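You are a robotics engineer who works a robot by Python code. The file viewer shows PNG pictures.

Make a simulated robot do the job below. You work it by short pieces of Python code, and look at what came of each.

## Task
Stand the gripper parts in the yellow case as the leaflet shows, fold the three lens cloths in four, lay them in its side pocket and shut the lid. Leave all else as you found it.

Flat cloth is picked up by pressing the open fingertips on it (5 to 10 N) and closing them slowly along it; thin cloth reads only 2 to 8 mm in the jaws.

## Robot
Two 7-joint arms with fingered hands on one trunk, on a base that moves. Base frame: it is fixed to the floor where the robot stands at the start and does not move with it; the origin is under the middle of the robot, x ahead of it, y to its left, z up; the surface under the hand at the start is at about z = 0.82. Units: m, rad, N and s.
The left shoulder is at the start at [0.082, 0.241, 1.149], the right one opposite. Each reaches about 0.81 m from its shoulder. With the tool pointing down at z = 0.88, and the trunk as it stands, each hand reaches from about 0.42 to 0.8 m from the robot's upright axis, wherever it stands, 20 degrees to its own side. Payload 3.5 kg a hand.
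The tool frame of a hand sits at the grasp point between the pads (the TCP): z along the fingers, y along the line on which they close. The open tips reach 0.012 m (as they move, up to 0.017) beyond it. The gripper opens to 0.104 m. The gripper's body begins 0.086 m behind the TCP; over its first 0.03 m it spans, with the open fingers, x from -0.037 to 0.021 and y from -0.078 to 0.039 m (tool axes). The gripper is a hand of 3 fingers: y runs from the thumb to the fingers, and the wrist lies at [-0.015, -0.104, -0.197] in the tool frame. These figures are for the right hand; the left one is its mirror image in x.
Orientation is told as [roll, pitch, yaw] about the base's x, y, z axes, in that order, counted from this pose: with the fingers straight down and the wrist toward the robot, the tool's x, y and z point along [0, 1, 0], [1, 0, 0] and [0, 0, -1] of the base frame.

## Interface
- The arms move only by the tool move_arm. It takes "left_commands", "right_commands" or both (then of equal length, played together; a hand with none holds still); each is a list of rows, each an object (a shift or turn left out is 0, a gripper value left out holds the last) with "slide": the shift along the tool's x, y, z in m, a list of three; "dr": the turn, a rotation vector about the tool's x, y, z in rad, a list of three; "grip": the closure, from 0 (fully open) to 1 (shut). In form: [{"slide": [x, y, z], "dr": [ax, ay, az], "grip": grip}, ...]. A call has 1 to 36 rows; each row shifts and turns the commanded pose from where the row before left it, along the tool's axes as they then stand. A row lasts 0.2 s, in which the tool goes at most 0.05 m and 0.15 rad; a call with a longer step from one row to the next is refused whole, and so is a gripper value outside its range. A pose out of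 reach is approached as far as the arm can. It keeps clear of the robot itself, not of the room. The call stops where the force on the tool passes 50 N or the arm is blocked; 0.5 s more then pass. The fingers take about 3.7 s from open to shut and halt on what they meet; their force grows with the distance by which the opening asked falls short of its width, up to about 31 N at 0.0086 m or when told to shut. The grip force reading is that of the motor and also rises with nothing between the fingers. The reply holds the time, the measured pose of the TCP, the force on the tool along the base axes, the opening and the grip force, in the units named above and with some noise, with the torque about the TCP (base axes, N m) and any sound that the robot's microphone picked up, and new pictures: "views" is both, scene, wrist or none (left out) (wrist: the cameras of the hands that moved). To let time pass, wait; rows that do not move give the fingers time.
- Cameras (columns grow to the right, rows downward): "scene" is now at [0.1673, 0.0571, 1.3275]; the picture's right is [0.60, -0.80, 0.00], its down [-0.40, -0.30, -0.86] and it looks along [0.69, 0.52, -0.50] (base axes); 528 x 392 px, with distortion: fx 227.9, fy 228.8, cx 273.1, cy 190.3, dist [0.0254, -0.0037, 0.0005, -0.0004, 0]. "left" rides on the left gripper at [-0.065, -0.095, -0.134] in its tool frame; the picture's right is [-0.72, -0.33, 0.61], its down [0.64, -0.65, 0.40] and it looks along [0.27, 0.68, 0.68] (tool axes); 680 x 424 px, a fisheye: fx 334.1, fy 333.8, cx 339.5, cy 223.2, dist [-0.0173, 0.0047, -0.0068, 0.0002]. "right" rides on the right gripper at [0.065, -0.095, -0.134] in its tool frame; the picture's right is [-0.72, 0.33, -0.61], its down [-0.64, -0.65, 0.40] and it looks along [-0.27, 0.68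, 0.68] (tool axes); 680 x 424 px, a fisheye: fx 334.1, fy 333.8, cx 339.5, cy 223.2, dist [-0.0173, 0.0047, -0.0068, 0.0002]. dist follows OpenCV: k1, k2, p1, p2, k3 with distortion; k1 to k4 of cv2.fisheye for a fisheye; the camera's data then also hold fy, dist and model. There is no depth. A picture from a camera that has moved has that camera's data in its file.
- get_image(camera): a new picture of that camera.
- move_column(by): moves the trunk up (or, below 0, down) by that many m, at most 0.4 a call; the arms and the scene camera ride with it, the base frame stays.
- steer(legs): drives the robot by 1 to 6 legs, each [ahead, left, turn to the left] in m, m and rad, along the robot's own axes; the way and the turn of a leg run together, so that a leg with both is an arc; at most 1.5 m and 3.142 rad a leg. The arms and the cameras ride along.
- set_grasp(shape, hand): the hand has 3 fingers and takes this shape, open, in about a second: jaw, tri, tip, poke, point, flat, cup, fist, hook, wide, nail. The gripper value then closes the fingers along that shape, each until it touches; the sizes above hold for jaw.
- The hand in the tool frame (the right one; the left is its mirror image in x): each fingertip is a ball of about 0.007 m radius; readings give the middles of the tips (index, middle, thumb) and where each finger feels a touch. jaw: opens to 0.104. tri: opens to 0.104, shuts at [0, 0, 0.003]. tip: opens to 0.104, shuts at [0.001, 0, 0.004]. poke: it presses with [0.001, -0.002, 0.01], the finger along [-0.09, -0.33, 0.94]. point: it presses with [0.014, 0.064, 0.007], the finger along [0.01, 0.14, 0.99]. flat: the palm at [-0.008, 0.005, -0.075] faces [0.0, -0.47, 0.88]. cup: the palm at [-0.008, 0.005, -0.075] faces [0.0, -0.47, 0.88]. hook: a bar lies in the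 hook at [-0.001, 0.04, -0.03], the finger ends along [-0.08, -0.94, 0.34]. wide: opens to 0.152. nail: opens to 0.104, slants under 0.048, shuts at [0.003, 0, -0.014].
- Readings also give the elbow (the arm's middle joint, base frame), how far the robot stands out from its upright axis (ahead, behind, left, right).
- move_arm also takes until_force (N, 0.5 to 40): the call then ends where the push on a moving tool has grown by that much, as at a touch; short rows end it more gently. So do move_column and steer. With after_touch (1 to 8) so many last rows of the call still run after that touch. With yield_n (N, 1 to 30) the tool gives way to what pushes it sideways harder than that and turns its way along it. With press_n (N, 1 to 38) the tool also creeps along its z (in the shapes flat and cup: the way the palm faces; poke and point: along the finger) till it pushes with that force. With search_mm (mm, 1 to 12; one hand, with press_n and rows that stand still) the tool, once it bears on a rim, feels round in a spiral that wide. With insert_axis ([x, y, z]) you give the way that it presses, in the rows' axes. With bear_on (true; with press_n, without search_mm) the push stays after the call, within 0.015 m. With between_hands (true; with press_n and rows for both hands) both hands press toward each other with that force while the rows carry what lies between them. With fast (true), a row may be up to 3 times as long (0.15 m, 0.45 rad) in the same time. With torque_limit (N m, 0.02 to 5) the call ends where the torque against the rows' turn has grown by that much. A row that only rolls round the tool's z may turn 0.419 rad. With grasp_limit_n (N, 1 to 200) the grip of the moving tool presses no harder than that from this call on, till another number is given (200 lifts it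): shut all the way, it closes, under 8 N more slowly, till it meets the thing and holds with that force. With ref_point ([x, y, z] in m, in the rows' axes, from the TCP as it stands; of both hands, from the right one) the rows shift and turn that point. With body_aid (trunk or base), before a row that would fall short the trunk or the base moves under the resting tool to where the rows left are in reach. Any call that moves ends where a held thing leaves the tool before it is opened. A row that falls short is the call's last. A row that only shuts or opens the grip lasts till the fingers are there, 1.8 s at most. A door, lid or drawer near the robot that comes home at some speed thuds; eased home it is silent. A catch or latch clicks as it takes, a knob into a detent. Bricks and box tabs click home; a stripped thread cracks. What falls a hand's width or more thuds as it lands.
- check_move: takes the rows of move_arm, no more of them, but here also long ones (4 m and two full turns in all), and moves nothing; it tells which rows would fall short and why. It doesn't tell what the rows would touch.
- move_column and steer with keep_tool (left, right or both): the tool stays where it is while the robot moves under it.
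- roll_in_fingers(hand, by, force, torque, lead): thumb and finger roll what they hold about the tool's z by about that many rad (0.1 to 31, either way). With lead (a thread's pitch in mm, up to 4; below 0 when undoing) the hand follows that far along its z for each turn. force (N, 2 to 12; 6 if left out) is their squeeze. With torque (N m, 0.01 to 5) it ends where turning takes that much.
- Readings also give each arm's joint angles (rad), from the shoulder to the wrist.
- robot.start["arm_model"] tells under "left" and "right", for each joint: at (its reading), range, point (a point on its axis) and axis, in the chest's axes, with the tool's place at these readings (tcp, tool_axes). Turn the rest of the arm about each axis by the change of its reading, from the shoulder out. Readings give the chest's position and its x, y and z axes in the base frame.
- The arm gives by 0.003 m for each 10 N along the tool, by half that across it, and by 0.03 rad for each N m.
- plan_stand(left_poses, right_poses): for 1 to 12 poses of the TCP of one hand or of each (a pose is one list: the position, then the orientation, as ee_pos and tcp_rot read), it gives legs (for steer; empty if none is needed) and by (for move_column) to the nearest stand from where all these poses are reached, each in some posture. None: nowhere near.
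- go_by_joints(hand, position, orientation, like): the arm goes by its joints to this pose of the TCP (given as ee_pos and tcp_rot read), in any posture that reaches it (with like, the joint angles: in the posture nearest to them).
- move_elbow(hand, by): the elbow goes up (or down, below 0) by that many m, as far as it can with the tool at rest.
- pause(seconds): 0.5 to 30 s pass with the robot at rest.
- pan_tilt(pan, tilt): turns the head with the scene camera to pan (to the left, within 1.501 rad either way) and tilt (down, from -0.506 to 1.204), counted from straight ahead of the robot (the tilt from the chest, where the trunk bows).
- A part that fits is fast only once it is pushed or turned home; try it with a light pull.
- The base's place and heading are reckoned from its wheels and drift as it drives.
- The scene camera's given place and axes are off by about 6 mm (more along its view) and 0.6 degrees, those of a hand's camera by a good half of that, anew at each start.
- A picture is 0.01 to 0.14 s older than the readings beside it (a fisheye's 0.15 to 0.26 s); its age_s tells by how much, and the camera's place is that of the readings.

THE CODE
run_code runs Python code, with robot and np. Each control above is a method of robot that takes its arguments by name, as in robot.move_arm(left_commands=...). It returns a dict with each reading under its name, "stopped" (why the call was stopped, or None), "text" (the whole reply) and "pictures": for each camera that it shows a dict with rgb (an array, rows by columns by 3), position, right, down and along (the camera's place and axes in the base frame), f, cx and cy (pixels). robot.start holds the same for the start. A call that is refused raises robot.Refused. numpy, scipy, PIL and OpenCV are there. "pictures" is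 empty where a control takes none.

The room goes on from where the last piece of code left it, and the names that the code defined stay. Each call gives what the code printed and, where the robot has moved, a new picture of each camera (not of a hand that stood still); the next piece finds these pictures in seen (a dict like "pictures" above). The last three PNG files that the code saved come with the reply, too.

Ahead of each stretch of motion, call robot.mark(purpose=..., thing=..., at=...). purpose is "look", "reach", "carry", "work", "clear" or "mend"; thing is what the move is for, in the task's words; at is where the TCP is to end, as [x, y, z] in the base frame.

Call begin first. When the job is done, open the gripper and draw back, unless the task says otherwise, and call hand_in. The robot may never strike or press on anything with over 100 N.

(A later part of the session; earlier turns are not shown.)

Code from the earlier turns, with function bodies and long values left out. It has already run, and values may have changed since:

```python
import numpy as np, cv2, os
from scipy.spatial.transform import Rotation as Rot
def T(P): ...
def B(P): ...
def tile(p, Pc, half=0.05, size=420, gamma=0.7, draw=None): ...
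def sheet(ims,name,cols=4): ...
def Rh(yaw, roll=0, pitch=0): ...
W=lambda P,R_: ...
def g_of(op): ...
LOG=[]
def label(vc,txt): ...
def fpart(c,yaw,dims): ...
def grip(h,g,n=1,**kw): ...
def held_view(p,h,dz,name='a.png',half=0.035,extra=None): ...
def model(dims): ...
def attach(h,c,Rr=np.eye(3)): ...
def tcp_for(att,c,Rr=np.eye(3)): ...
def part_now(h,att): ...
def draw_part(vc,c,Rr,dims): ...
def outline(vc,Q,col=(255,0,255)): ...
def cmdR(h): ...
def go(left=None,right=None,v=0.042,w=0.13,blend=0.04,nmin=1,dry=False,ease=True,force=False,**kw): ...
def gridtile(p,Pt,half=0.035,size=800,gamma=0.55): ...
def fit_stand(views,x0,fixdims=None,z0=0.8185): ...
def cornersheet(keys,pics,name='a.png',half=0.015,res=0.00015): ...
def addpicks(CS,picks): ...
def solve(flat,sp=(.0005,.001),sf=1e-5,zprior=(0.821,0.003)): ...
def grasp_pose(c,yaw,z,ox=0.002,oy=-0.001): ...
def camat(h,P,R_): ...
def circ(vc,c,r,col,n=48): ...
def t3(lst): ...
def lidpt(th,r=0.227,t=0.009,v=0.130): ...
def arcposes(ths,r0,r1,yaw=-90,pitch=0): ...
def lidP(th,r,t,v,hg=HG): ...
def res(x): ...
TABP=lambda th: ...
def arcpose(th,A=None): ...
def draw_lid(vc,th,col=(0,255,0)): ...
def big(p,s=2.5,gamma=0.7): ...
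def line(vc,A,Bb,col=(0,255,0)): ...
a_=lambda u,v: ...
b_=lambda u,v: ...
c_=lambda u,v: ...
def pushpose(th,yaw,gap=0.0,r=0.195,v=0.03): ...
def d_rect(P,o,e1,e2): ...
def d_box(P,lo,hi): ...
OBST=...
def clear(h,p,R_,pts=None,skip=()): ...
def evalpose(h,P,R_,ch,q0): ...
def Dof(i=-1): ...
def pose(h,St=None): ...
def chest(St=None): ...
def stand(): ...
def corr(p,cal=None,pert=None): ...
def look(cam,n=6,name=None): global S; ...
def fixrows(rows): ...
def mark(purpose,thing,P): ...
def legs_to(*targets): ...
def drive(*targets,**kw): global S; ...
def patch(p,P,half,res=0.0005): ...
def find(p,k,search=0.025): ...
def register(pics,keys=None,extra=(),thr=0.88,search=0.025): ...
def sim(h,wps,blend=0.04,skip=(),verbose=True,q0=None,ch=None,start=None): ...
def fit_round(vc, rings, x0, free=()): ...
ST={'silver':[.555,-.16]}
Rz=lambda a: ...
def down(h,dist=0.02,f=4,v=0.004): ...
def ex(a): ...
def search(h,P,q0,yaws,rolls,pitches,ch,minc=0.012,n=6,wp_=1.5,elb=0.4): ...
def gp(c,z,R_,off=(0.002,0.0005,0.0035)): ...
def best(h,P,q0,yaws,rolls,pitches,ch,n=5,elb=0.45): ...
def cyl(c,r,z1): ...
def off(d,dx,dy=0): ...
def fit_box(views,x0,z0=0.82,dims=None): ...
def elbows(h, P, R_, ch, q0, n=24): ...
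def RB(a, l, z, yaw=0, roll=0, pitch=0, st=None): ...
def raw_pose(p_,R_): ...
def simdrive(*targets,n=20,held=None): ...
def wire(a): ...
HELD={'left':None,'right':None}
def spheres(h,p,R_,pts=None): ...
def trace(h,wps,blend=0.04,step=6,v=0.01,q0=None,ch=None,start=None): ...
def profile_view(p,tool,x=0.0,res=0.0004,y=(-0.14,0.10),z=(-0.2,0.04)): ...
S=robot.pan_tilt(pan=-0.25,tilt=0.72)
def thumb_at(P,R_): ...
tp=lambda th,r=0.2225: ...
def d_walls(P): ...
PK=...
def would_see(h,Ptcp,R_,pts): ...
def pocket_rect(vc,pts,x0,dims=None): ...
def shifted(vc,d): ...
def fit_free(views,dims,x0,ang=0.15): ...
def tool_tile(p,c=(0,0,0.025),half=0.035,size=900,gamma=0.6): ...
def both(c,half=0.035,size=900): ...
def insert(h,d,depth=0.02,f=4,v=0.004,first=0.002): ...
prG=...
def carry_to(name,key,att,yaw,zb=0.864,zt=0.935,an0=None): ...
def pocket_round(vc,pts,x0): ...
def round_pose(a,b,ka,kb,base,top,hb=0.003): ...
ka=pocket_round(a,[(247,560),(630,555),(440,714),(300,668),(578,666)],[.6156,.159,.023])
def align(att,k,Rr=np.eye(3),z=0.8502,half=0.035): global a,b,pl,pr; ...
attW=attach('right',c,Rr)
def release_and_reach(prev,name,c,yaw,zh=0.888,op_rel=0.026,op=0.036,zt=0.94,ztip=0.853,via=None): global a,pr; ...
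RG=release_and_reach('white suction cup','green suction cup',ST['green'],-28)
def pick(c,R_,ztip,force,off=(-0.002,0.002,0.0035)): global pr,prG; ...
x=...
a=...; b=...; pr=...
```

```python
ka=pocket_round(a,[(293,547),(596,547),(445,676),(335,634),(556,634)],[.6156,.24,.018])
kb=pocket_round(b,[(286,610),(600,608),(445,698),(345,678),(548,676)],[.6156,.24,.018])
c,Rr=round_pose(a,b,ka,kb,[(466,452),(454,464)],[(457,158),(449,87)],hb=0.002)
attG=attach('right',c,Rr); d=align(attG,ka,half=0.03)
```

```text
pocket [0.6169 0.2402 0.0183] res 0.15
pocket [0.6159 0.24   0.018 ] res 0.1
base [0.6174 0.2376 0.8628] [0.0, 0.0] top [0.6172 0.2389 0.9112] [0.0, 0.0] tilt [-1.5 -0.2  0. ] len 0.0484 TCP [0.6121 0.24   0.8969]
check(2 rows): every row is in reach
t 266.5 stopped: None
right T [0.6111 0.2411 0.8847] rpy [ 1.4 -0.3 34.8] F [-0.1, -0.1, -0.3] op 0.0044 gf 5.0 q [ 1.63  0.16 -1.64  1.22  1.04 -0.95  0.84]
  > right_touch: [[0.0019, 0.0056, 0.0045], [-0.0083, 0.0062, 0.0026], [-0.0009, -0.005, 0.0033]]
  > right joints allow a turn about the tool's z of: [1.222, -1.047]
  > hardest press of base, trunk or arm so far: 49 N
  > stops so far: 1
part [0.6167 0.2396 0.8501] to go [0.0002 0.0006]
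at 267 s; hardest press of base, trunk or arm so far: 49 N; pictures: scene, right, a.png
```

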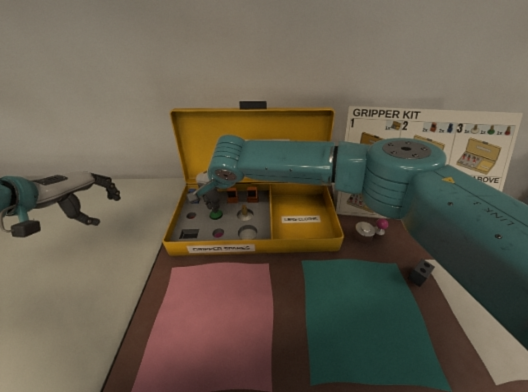

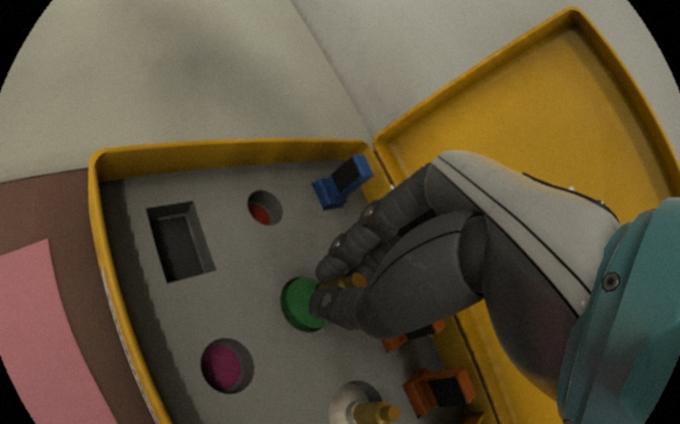

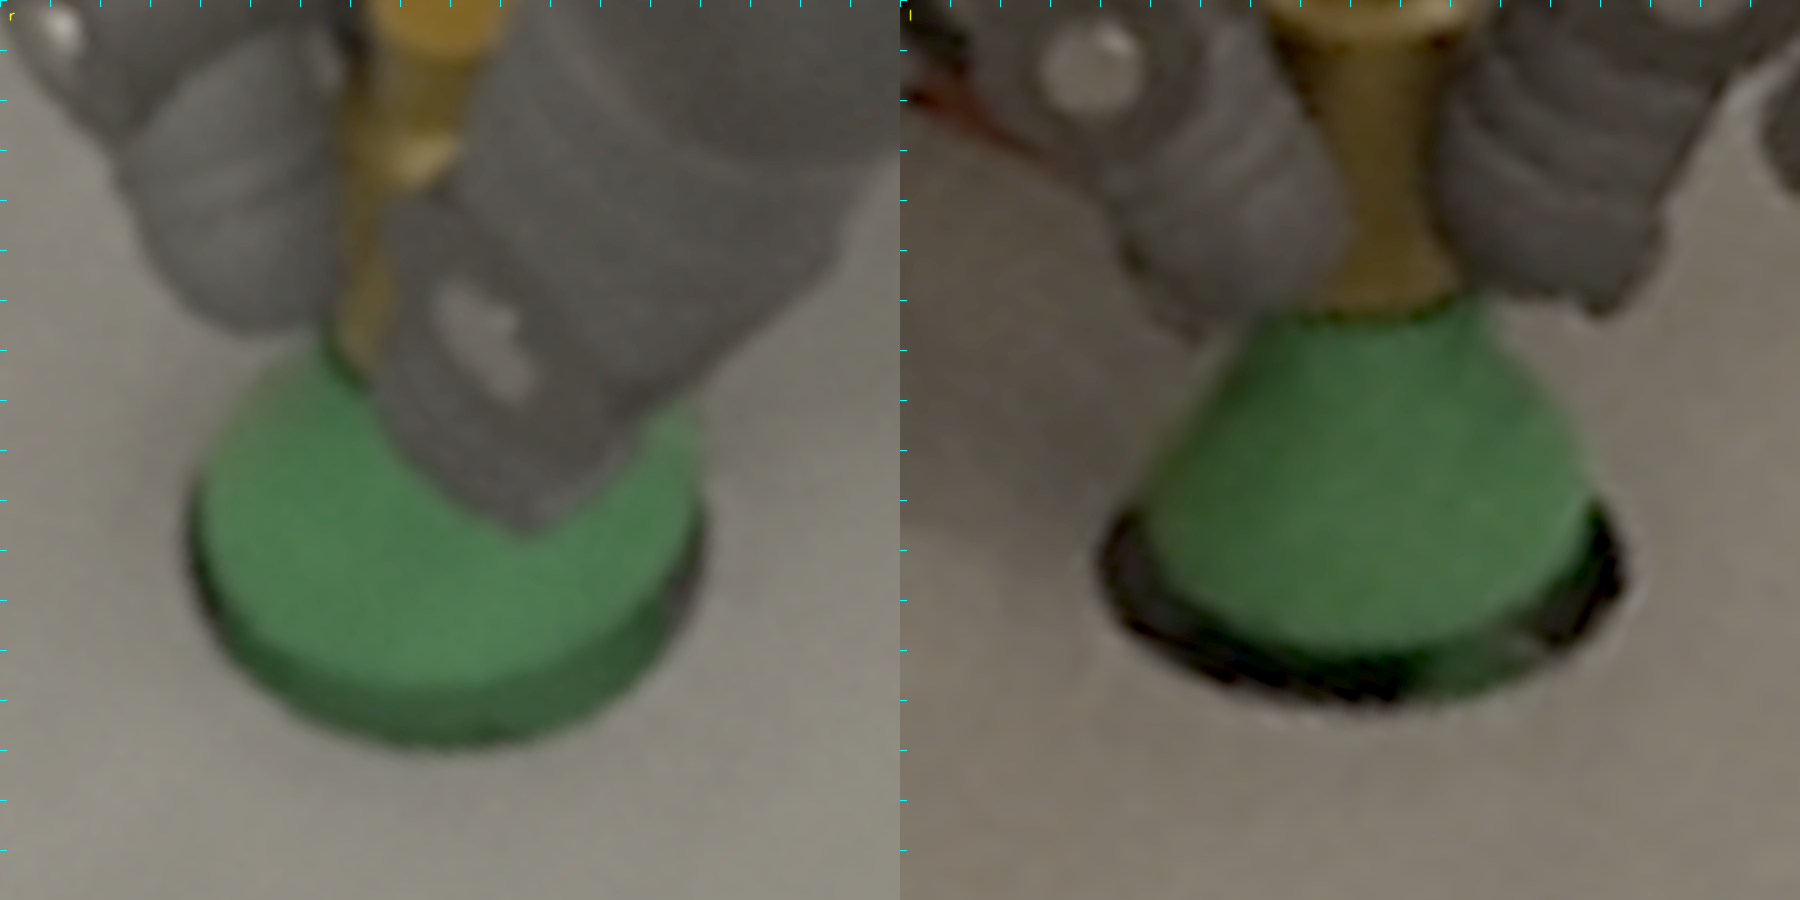

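```python
insert('right',(0.0,0.0001),0.0205,f=3.5); c=part_now('right',attG)[0]; print(c)
if c[2]<0.8335:
    OBST['green']=cyl(ka[:2],0.009,0.879); ST['red']=np.array([0.5365,-0.3365])
    RRd=release_and_reach('green suction cup','red suction cup',ST['red'],-15)
else:
    pr=look('right'); pl=look('left'); a,b=both([*ka[:2],0.856],0.045); sheet([a,b],'a.png',2)
```

```text
check(6 rows): every row is in reach
t 268.5 stopped: None
right T [0.612  0.2415 0.8648] rpy [ 1.3 -0.4 35. ] F [0.0, -0.3, 0.9] op 0.0048 gf 5.0 q [ 1.61  0.15 -1.68  1.19  1.03 -0.91  0.86]
  > right_touch: [[0.0017, 0.0045, 0.0046], [-0.0081, 0.0062, 0.0028], [-0.0006, -0.0048, 0.0032]]
  > right joints allow a turn about the tool's z of: [1.222, -1.047]
  > hardest press of base, trunk or arm so far: 49 N
  > stops so far: 1
[0.6172 0.24   0.8306]
t 269.9 stopped: None
right T [0.612  0.2414 0.8636] rpy [ 1.2 -0.4 35. ] F [0.0, -0.3, 0.4] op 0.0231 gf 0.0 q [ 1.61  0.15 -1.68  1.19  1.02 -0.91  0.86]
  > left_mean force: [0.75, 2.03, 0.53]
  > right_mean force: [-0.03, -0.34, 0.86]
  > right joints allow a turn about the tool's z of: [1.222, -1.047]
  > hardest press of base, trunk or arm so far: 49 N
  > stops so far: 1
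sim err 0.000 mg 0.36 [ 1.72  1.71 -1.77  2.    0.93 -0.95  1.01] {'case': (0.034, 'finger', [0.61, 0.24, 0.88]), 'red': (0.027, 'finger', [0.54, -0.34, 0.89]), 'f1': (0.04, 'finger', [0.61, 0.24, 0.88]), 'f2': (0.024, 'finger', [0.61, 0.24, 0.88]), 'green': (0.004, 'finger', [0.61, 0.24, 0.88])}
check(17 rows): every row is in reach
t 273.8 stopped: None
right T [ 0.5364 -0.3367  0.8881] rpy [  0.    0.1 -14.9] F [-0.1, -0.4, 0.3] op 0.0323 gf 0.1 q [ 1.62  1.71 -1.68  2.    0.94 -0.93  1.01]
  > right joints allow a turn about the tool's z of: [2.443, -3.316]
  > hardest press of base, trunk or arm so far: 49 N
  > stops so far: 1
elbow [ 0.1645 -0.4293  1.149 ]
at 274 s; hardest press of base, trunk or arm so far: 49 N; pictures: scene, right, a.png
```

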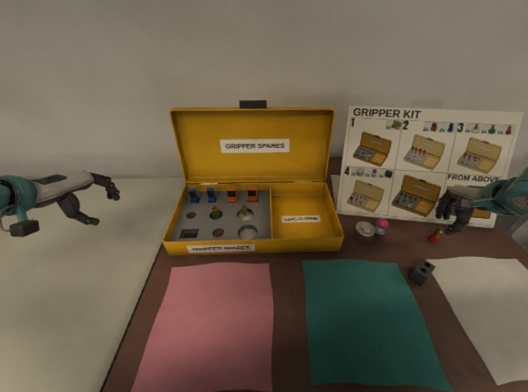

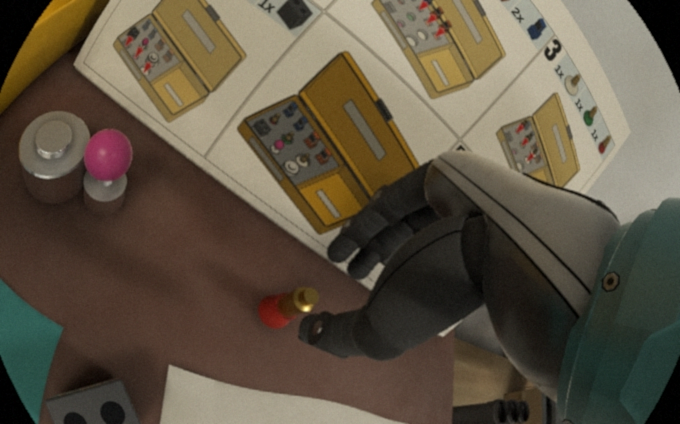

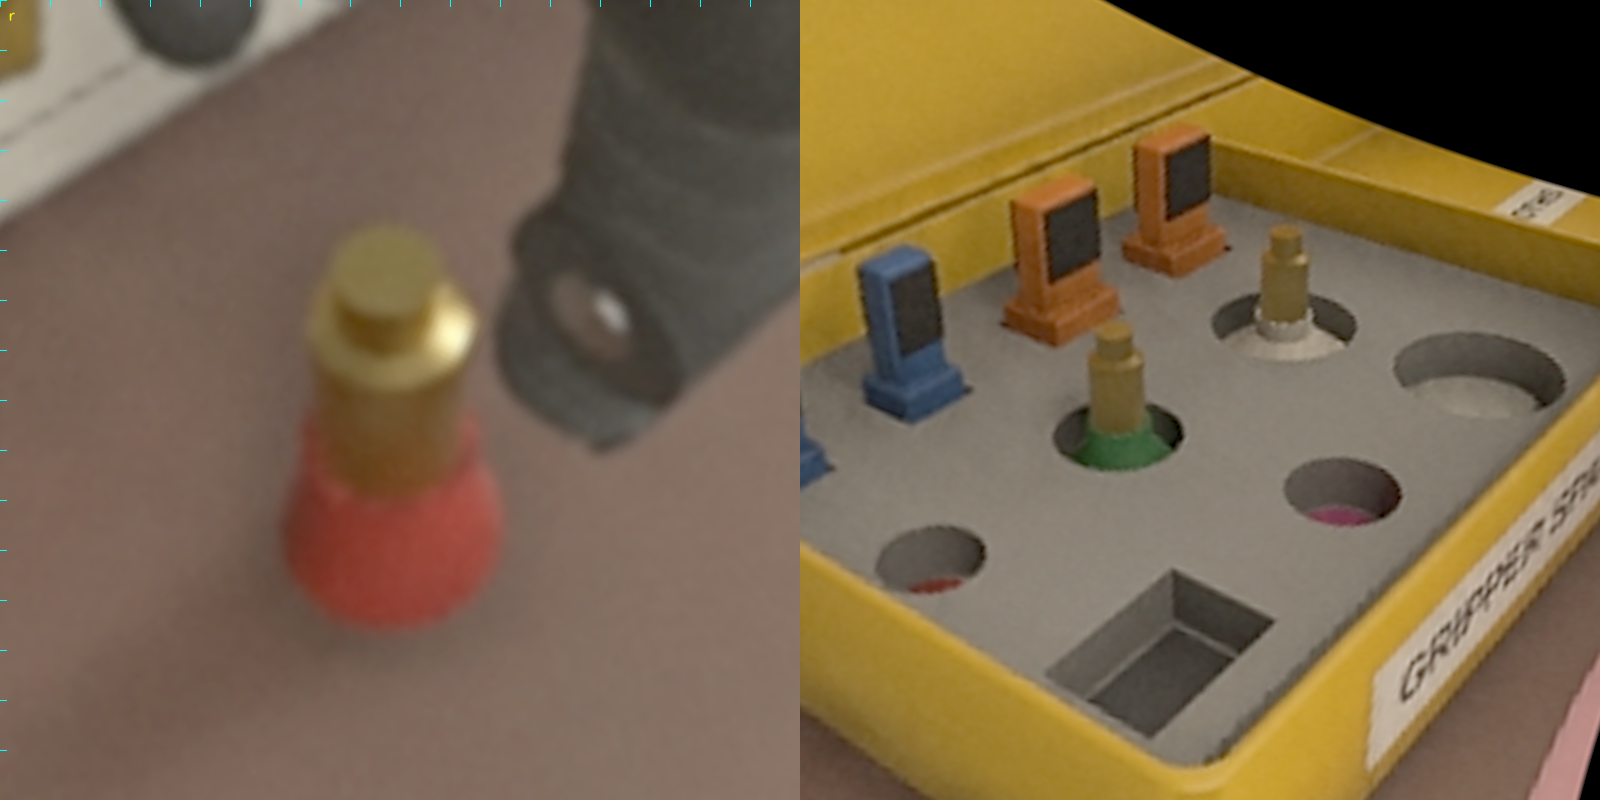

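```python
x=fit_round(a,[(0.012,0.8215,[(281,530),(504,530),(392,633),(315,603),(470,603)]),(0,0.8675,[(388,272)])],ST['red'],free=[('r',0),('z',1)])
ST['red']=x[:2]
print(evalpose('right',[*PK['red'],0.863],Rh(14,6),chest(),np.array([1.61,0.15,-1.68,1.19,1.02,-0.91,0.86])))
if pick(x[:2],Rh(-15,6),0.8495,7):
    attR=attach('right',[*x[:2],0.82]); del OBST['red']; HELD['right']=(np.array([0,0,0.016]),0.017)
    wr=carry_to('red suction cup','red',attR,14,zt=0.942)
    r=go(right=dict(wps=wr),blend=0.03)
    pr=look('right'); pl=look('left'); a,b=both([*PK['red'],0.868],0.045); sheet([label(a,'r'),label(b,'l')],'a.png',2); print(part_now('right',attR)[0])
```

```text
[ 0.536  -0.3346  0.0121  0.8686] res mm [-0.   0.1  0.2 -0.2 -0.1  0.2  0.1]
(array([ 1.5769, -0.1637, -1.6394,  0.8129,  0.9304, -1.019 ,  1.186 ]), np.float64(2.2624261885334205e-05), np.float64(0.2377706509447027), (0.015, 'finger', 'case'))
check(2 rows): every row is in reach
t 275.0 stopped: None
right T [ 0.5351 -0.3322  0.8528] rpy [  6.   -0.2 -14.9] F [-0.6, -0.5, 0.0] op 0.0323 gf 0.1 q [ 1.62  1.71 -1.81  1.96  0.91 -0.73  1.08]
  > right joints allow a turn about the tool's z of: [2.443, -0.349]
  > hardest press of base, trunk or arm so far: 49 N
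  > stops so far: 1
t 276.7 stopped: None
right T [ 0.5349 -0.3319  0.8534] rpy [  6.   -0.2 -14.9] F [-0.7, -0.5, 0.2] op 0.0027 gf 4.9 q [ 1.62  1.72 -1.81  1.96  0.91 -0.74  1.08]
  > left_mean force: [0.27, 1.88, 0.49]
  > right_mean force: [-0.5, -0.35, 0.39]
  > right_touch: [[0.0017, 0.0045, 0.0039], [-0.0091, 0.0069, 0.0042], [-0.0022, -0.0065, 0.0033]]
  > right joints allow a turn about the tool's z of: [2.443, -0.349]
  > hardest press of base, trunk or arm so far: 49 N
  > stops so far: 1
[[0.0022, 0.0053, 0.0034], [-0.008, 0.0074, 0.0043], [-0.0014, -0.007, 0.0033]] 0.0042
sim err 0.000 mg 0.26 [ 1.64 -0.14 -1.61  0.88  0.96 -1.09  1.19] {'case': (0.008, 'held', [0.61, 0.31, 0.9]), 'table': (0.012, 'held', [0.54, -0.33, 0.86]), 'mag': (0.03, 'held', [0.55, -0.22, 0.94]), 'f2': (0.042, 'finger', [0.61, 0.31, 0.9]), 'f3': (0.029, 'finger', [0.61, 0.31, 0.9]), 'white': (0.033, 'held', [0.59, 0.15, 0.94]), 'green': (0.027, 'held', [0.6, 0.25, 0.94])}
check(19 rows): every row is in reach
t 281.5 stopped: None
right T [0.6128 0.31   0.897 ] rpy [ 6.3 -0.1 13.7] F [-0.3, -0.3, -0.5] op 0.0034 gf 7.0 q [ 1.65 -0.14 -1.64  0.88  0.99 -1.07  1.21]
  > right_touch: [[0.002, 0.0046, 0.0034], [-0.0086, 0.0075, 0.0049], [-0.0027, -0.0062, 0.0029]]
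  > right joints allow a turn about the tool's z of: [0.349, -1.047]
  > hardest press of base, trunk or arm so far: 49 N
  > stops so far: 1
[0.6151 0.3083 0.8641]
at 282 s; hardest press of base, trunk or arm so far: 49 N; pictures: scene, right, b.png, a.png
```

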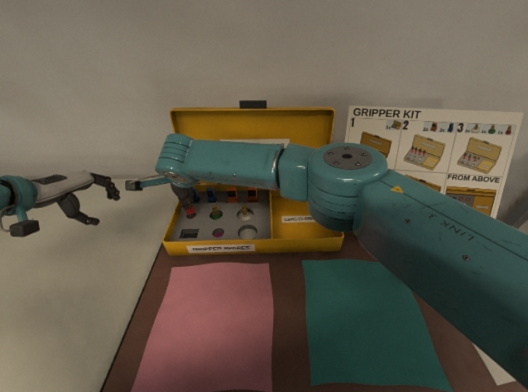

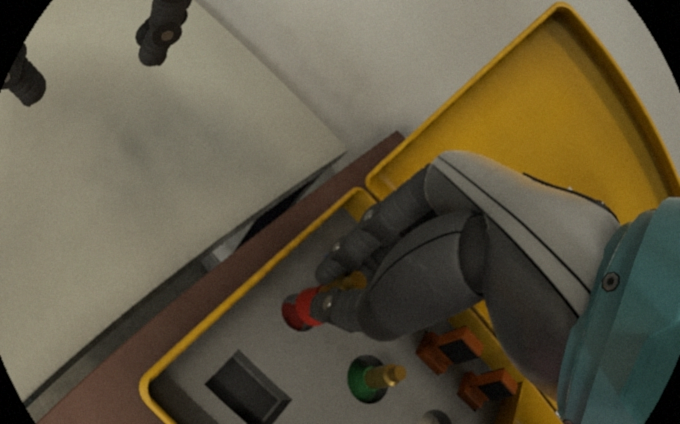

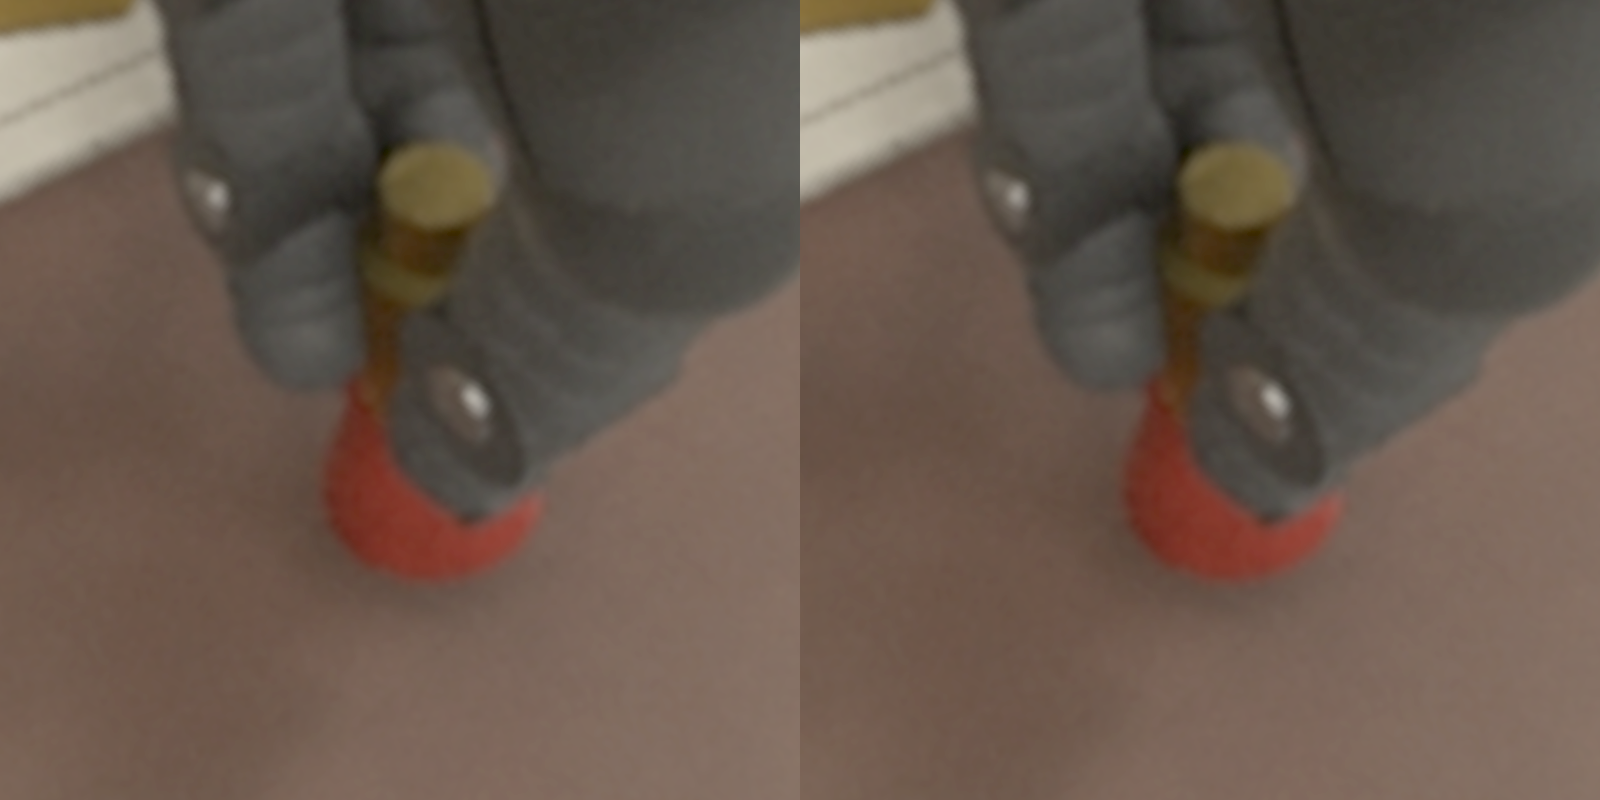

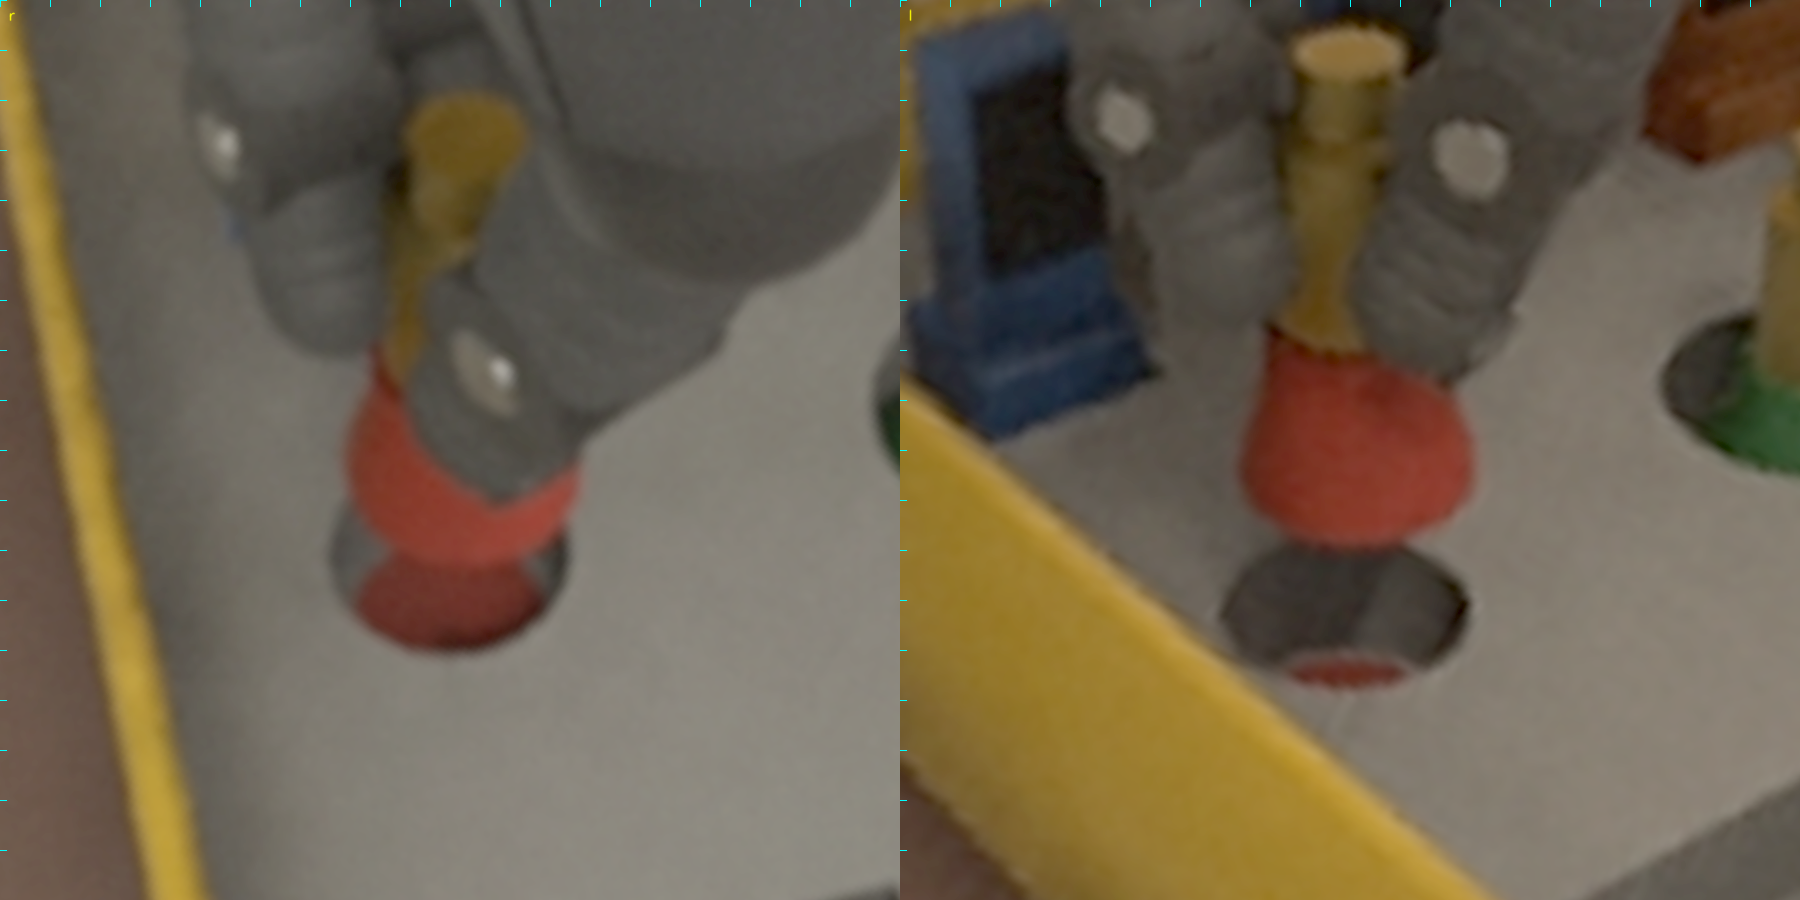

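```python
ka=pocket_round(a,[(329,557),(572,557),(450,657),(365,628),(538,626)],[.6156,.308,.013])
kb=pocket_round(b,[(319,614),(571,610),(447,689),(445,538),(535,664)],[.6156,.308,.013])
c,Rr=round_pose(a,b,ka,kb,[(463,466),(458,472)],[(467,138),(449,53)],hb=0.001)
attR=attach('right',c,Rr); d=align(attR,ka,half=0.025)
```

```text
pocket [0.6162 0.3077 0.0132] res 0.06
pocket [0.6162 0.308  0.0129] res 0.31
base [0.615  0.3067 0.8639] [0.0001, 0.0001] top [0.6178 0.3059 0.9107] [0.0, 0.0] tilt [ 1.   3.4 -0. ] len 0.0469 TCP [0.6132 0.3097 0.8972]
check(2 rows): every row is in reach
t 282.8 stopped: None
right T [0.6122 0.3115 0.8835] rpy [ 4.4 -3.1 14.2] F [-0.1, -0.5, -0.2] op 0.0034 gf 7.1 q [ 1.6  -0.15 -1.63  0.9   0.86 -1.07  1.24]
  > right_touch: [[0.0017, 0.0055, 0.0039], [-0.009, 0.0071, 0.0042], [-0.0018, -0.0055, 0.0029]]
  > right joints allow a turn about the tool's z of: [0.349, -1.047]
  > hardest press of base, trunk or arm so far: 49 N
  > stops so far: 1
part [0.6161 0.3079 0.85  ] to go [ 0.0001 -0.0002]
at 283 s; hardest press of base, trunk or arm so far: 49 N; pictures: scene, right, a.png
```

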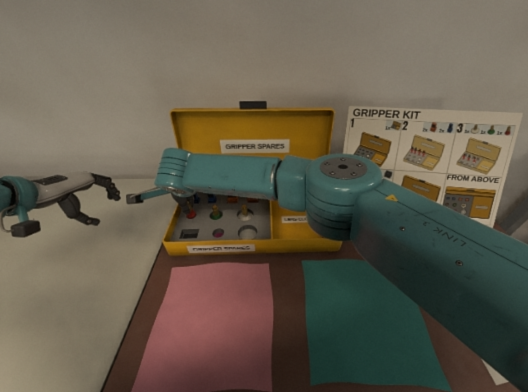

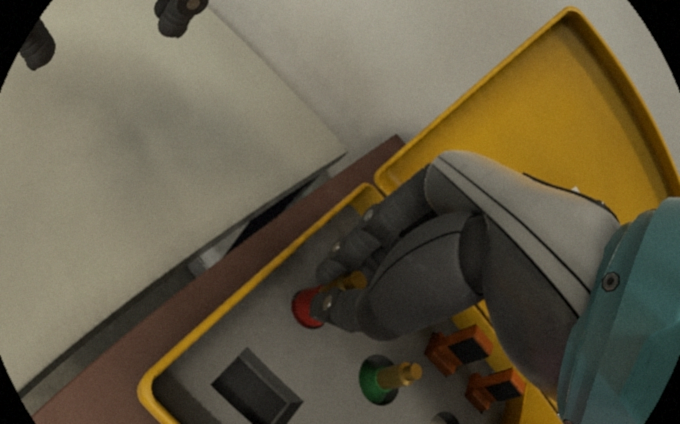

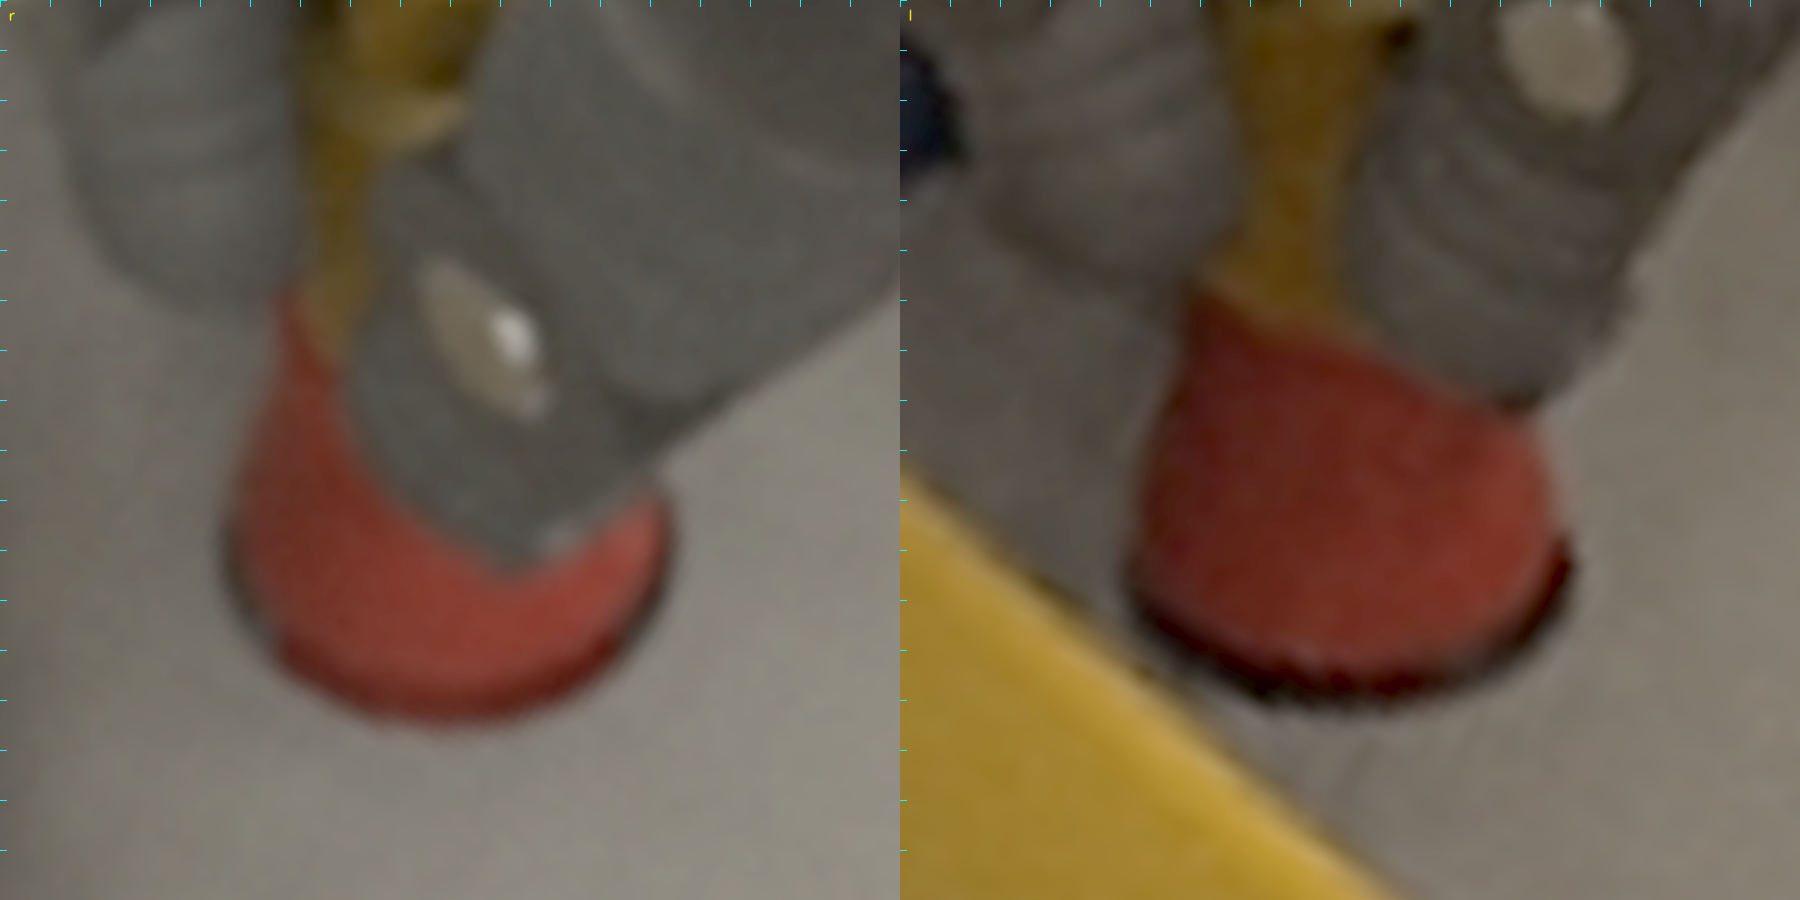

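```python
insert('right',(0.0,0.0),0.0205,f=3.5); c=part_now('right',attR)[0]; print(c)
if c[2]<0.8335:
    OBST['red']=cyl(ka[:2],0.009,0.879); ST['silver']=np.array([0.554,-0.158])
    RS=release_and_reach('red suction cup','silver part',ST['silver'],3,zh=0.895,op_rel=0.021,op=0.066,ztip=0.843)
    a=tile(pr,B([*ST['silver'],0.845]),0.055,900,0.6); sheet([label(a,'r')],'b.png',1)
else:
    pr=look('right'); pl=look('left'); a,b=both([*ka[:2],0.856],0.045); sheet([a,b],'a.png',2)
```

```text
check(6 rows): every row is in reach
t 285.3 stopped: stopped in row 6 (right hand): the force on the tool changed by as much as was asked; the commanded pose now lies on the row's line, as far along as the tool got
right T [0.6125 0.3114 0.865 ] rpy [ 4.4 -3.1 14.2] F [-0.5, -0.5, 0.9] op 0.0032 gf 7.1 q [ 1.56 -0.16 -1.64  0.86  0.83 -1.04  1.25]
  > right_touch: [[0.0028, 0.0046, 0.0037], [-0.0086, 0.0073, 0.0042], [-0.0012, -0.0061, 0.0027]]
  > right joints allow a turn about the tool's z of: [0.349, -0.873]
  > hardest press of base, trunk or arm so far: 49 N
  > stops so far: 1
  > stopped in row 6 (right hand): the force on the tool changed by as much as was asked; the commanded pose now lies on the row's line, as far along as the tool got
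[0.6163 0.3077 0.8319]
t 286.6 stopped: None
right T [0.6126 0.3114 0.8646] rpy [ 4.4 -3.1 14.2] F [-0.5, -0.4, -0.1] op 0.0197 gf 0.1 q [ 1.56 -0.16 -1.64  0.86  0.83 -1.04  1.25]
  > left_mean force: [0.39, 1.47, 0.34]
  > right_mean force: [-0.55, -0.32, 0.29]
  > right joints allow a turn about the tool's z of: [0.349, -0.873]
  > hardest press of base, trunk or arm so far: 49 N
  > stops so far: 1
sim err 0.000 mg 0.25 [ 1.63  1.35 -1.67  2.14  0.85 -1.09  1.16] {'case': (0.018, 'finger', [0.61, 0.31, 0.88]), 'mag': (0.033, 'finger', [0.55, -0.16, 0.9]), 'silver': (0.041, 'finger', [0.55, -0.16, 0.9]), 'f2': (0.04, 'finger', [0.61, 0.31, 0.88]), 'f3': (0.022, 'finger', [0.61, 0.31, 0.88]), 'red': (0.006, 'finger', [0.61, 0.31, 0.88])}
check(15 rows): every row is in reach
t 290.0 stopped: None
right T [ 0.5535 -0.1587  0.8947] rpy [-0.3 -0.3  2.9] F [-0.2, -0.2, 0.1] op 0.0653 gf 0.0 q [ 1.58  1.35 -1.62  2.15  0.83 -1.1   1.16]
  > right joints allow a turn about the tool's z of: [2.094, -3.665]
  > hardest press of base, trunk or arm so far: 49 N
  > stops so far: 1
elbow [ 0.2625 -0.3924  1.137 ]
at 291 s; hardest press of base, trunk or arm so far: 49 N; pictures: scene, right, a.png, b.png
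```

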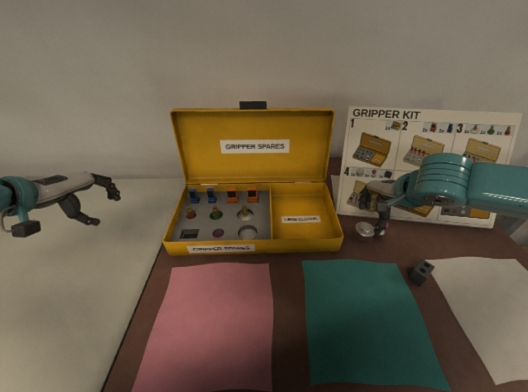

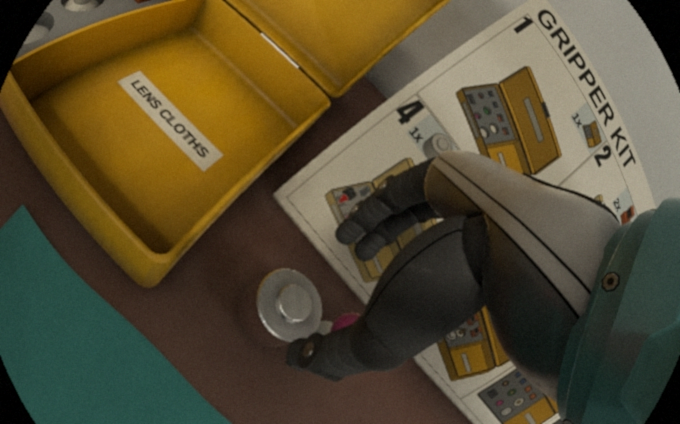

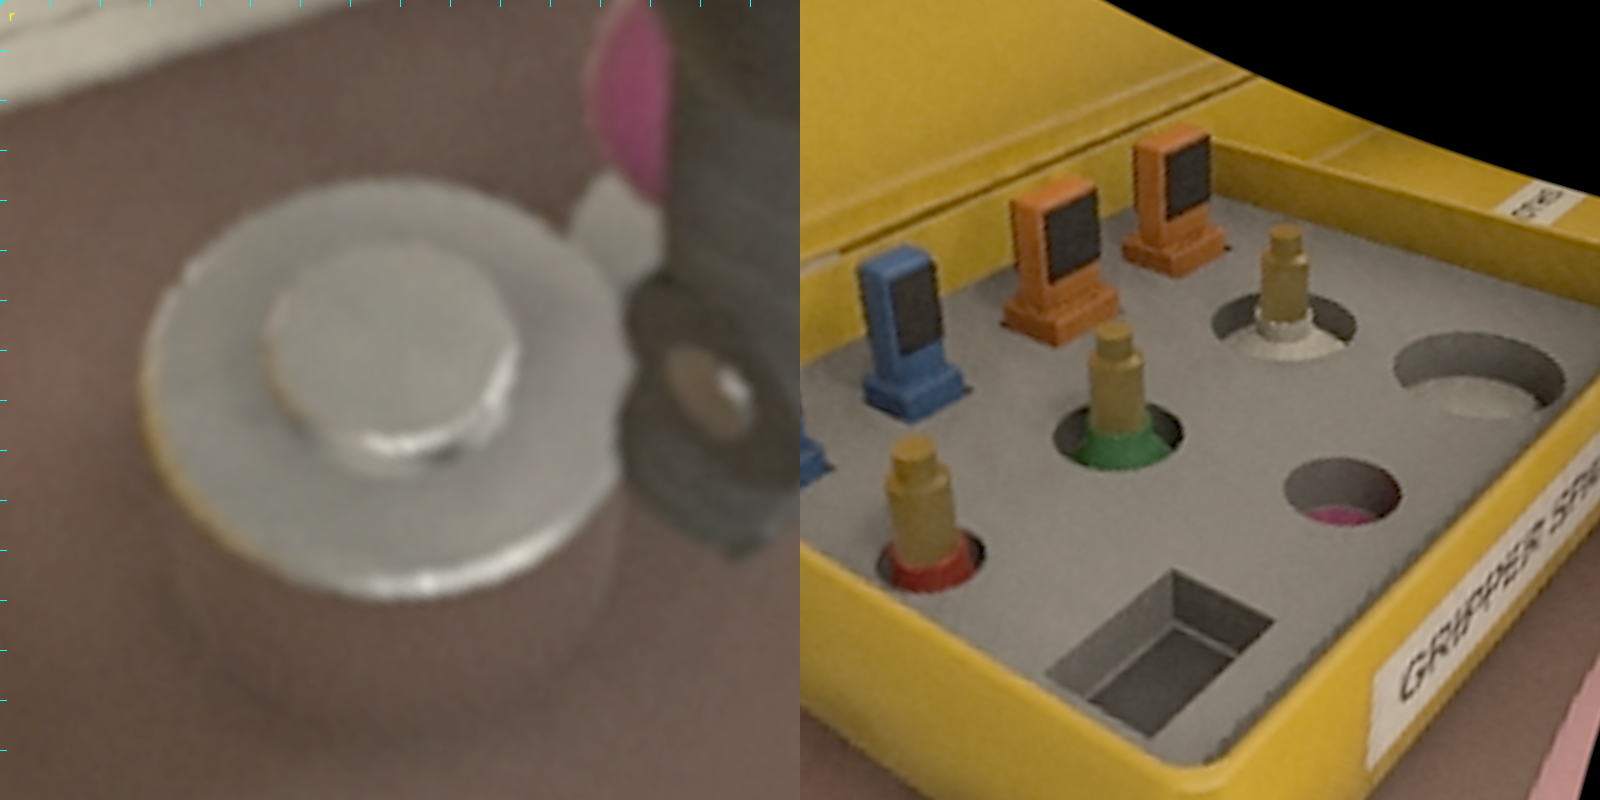

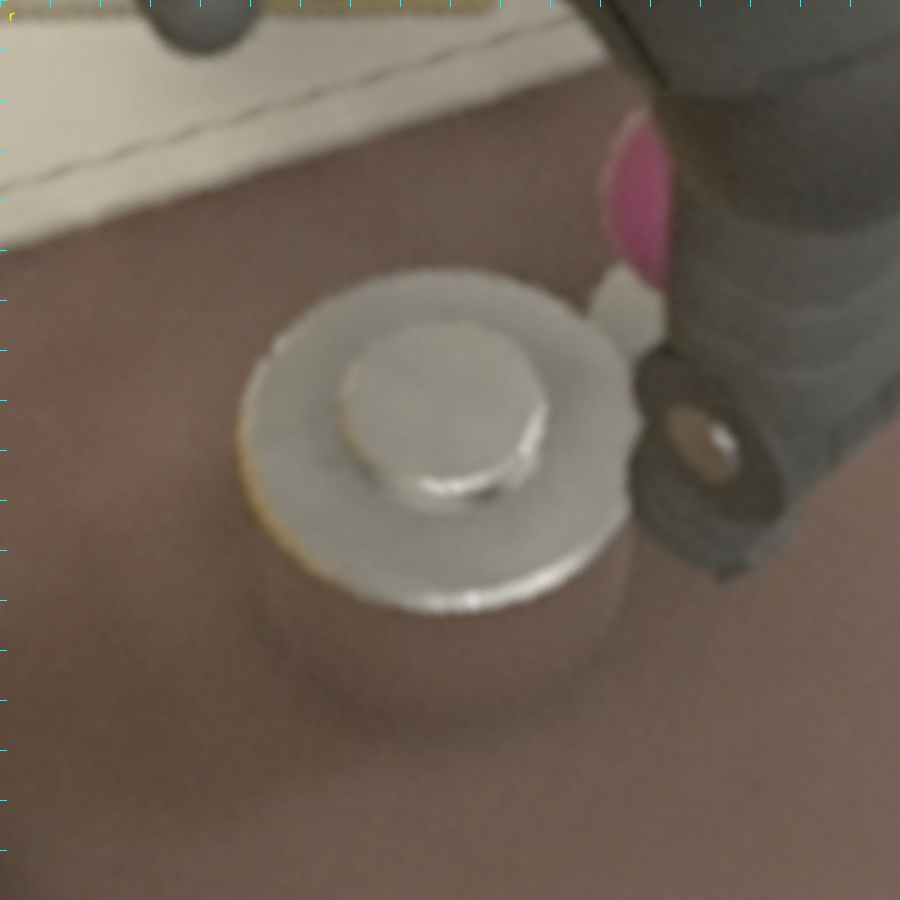

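```python
x=fit_round(a,[(0.0242,0.849,[(237,437),(443,267),(447,612),(290,552),(600,552),(300,318),(586,320)]),(0.0242,0.8205,[(447,722)])],ST['silver'],free=[('r',[0,1]),('z',0)])
xS=fit_round(a,[(0.0242,0.849,[(237,437),(443,267),(447,612),(290,552),(600,552),(300,318),(586,320)]),(0,0.86,[(443,405)])],ST['silver'],free=[('r',0),('z',1)])
L={p['name']:p for p in LOG}
sheet([label(tool_tile(L[n],(0,0,0.0),0.045,480),n) for n in('l36','l37','l39','l40')],'a.png',4)
for n in('l36','l37','l39','l40'): print(n,T(L[n]['tool'][0]).round(4),L[n]['tips'])
```

```text
[ 0.5539 -0.157   0.0245  0.8503] res mm [ 0.1  0.3  0.1 -0.2  0.2 -0.1 -0.3 -0. ]
[ 0.5546 -0.1575  0.0247  0.8542] res mm [ 0.1  0.3  0.1 -0.2  0.2 -0.1 -0.3 -0.  -0. ]
l36 [ 0.7716 -0.0598  0.8455] [[0.7441 0.2057 0.8416]
 [0.7608 0.2119 0.8416]
 [0.7196 0.2803 0.8427]]
l37 [ 0.5536 -0.1622  0.8576] [[0.5947 0.0484 0.8531]
 [0.6013 0.0628 0.8541]
 [0.5472 0.0799 0.8539]]
l39 [ 0.8903 -0.0564  0.8676] [[0.8702 0.2808 0.8632]
 [0.8743 0.2971 0.8642]
 [0.8121 0.2997 0.8644]]
l40 [ 0.5433 -0.2418  0.878 ] [[ 0.5956 -0.02    0.8759]
 [ 0.6077 -0.0068  0.8741]
 [ 0.5859 -0.012   0.8772]]
at 291 s; hardest press of base, trunk or arm so far: 49 N; pictures: a.png
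```

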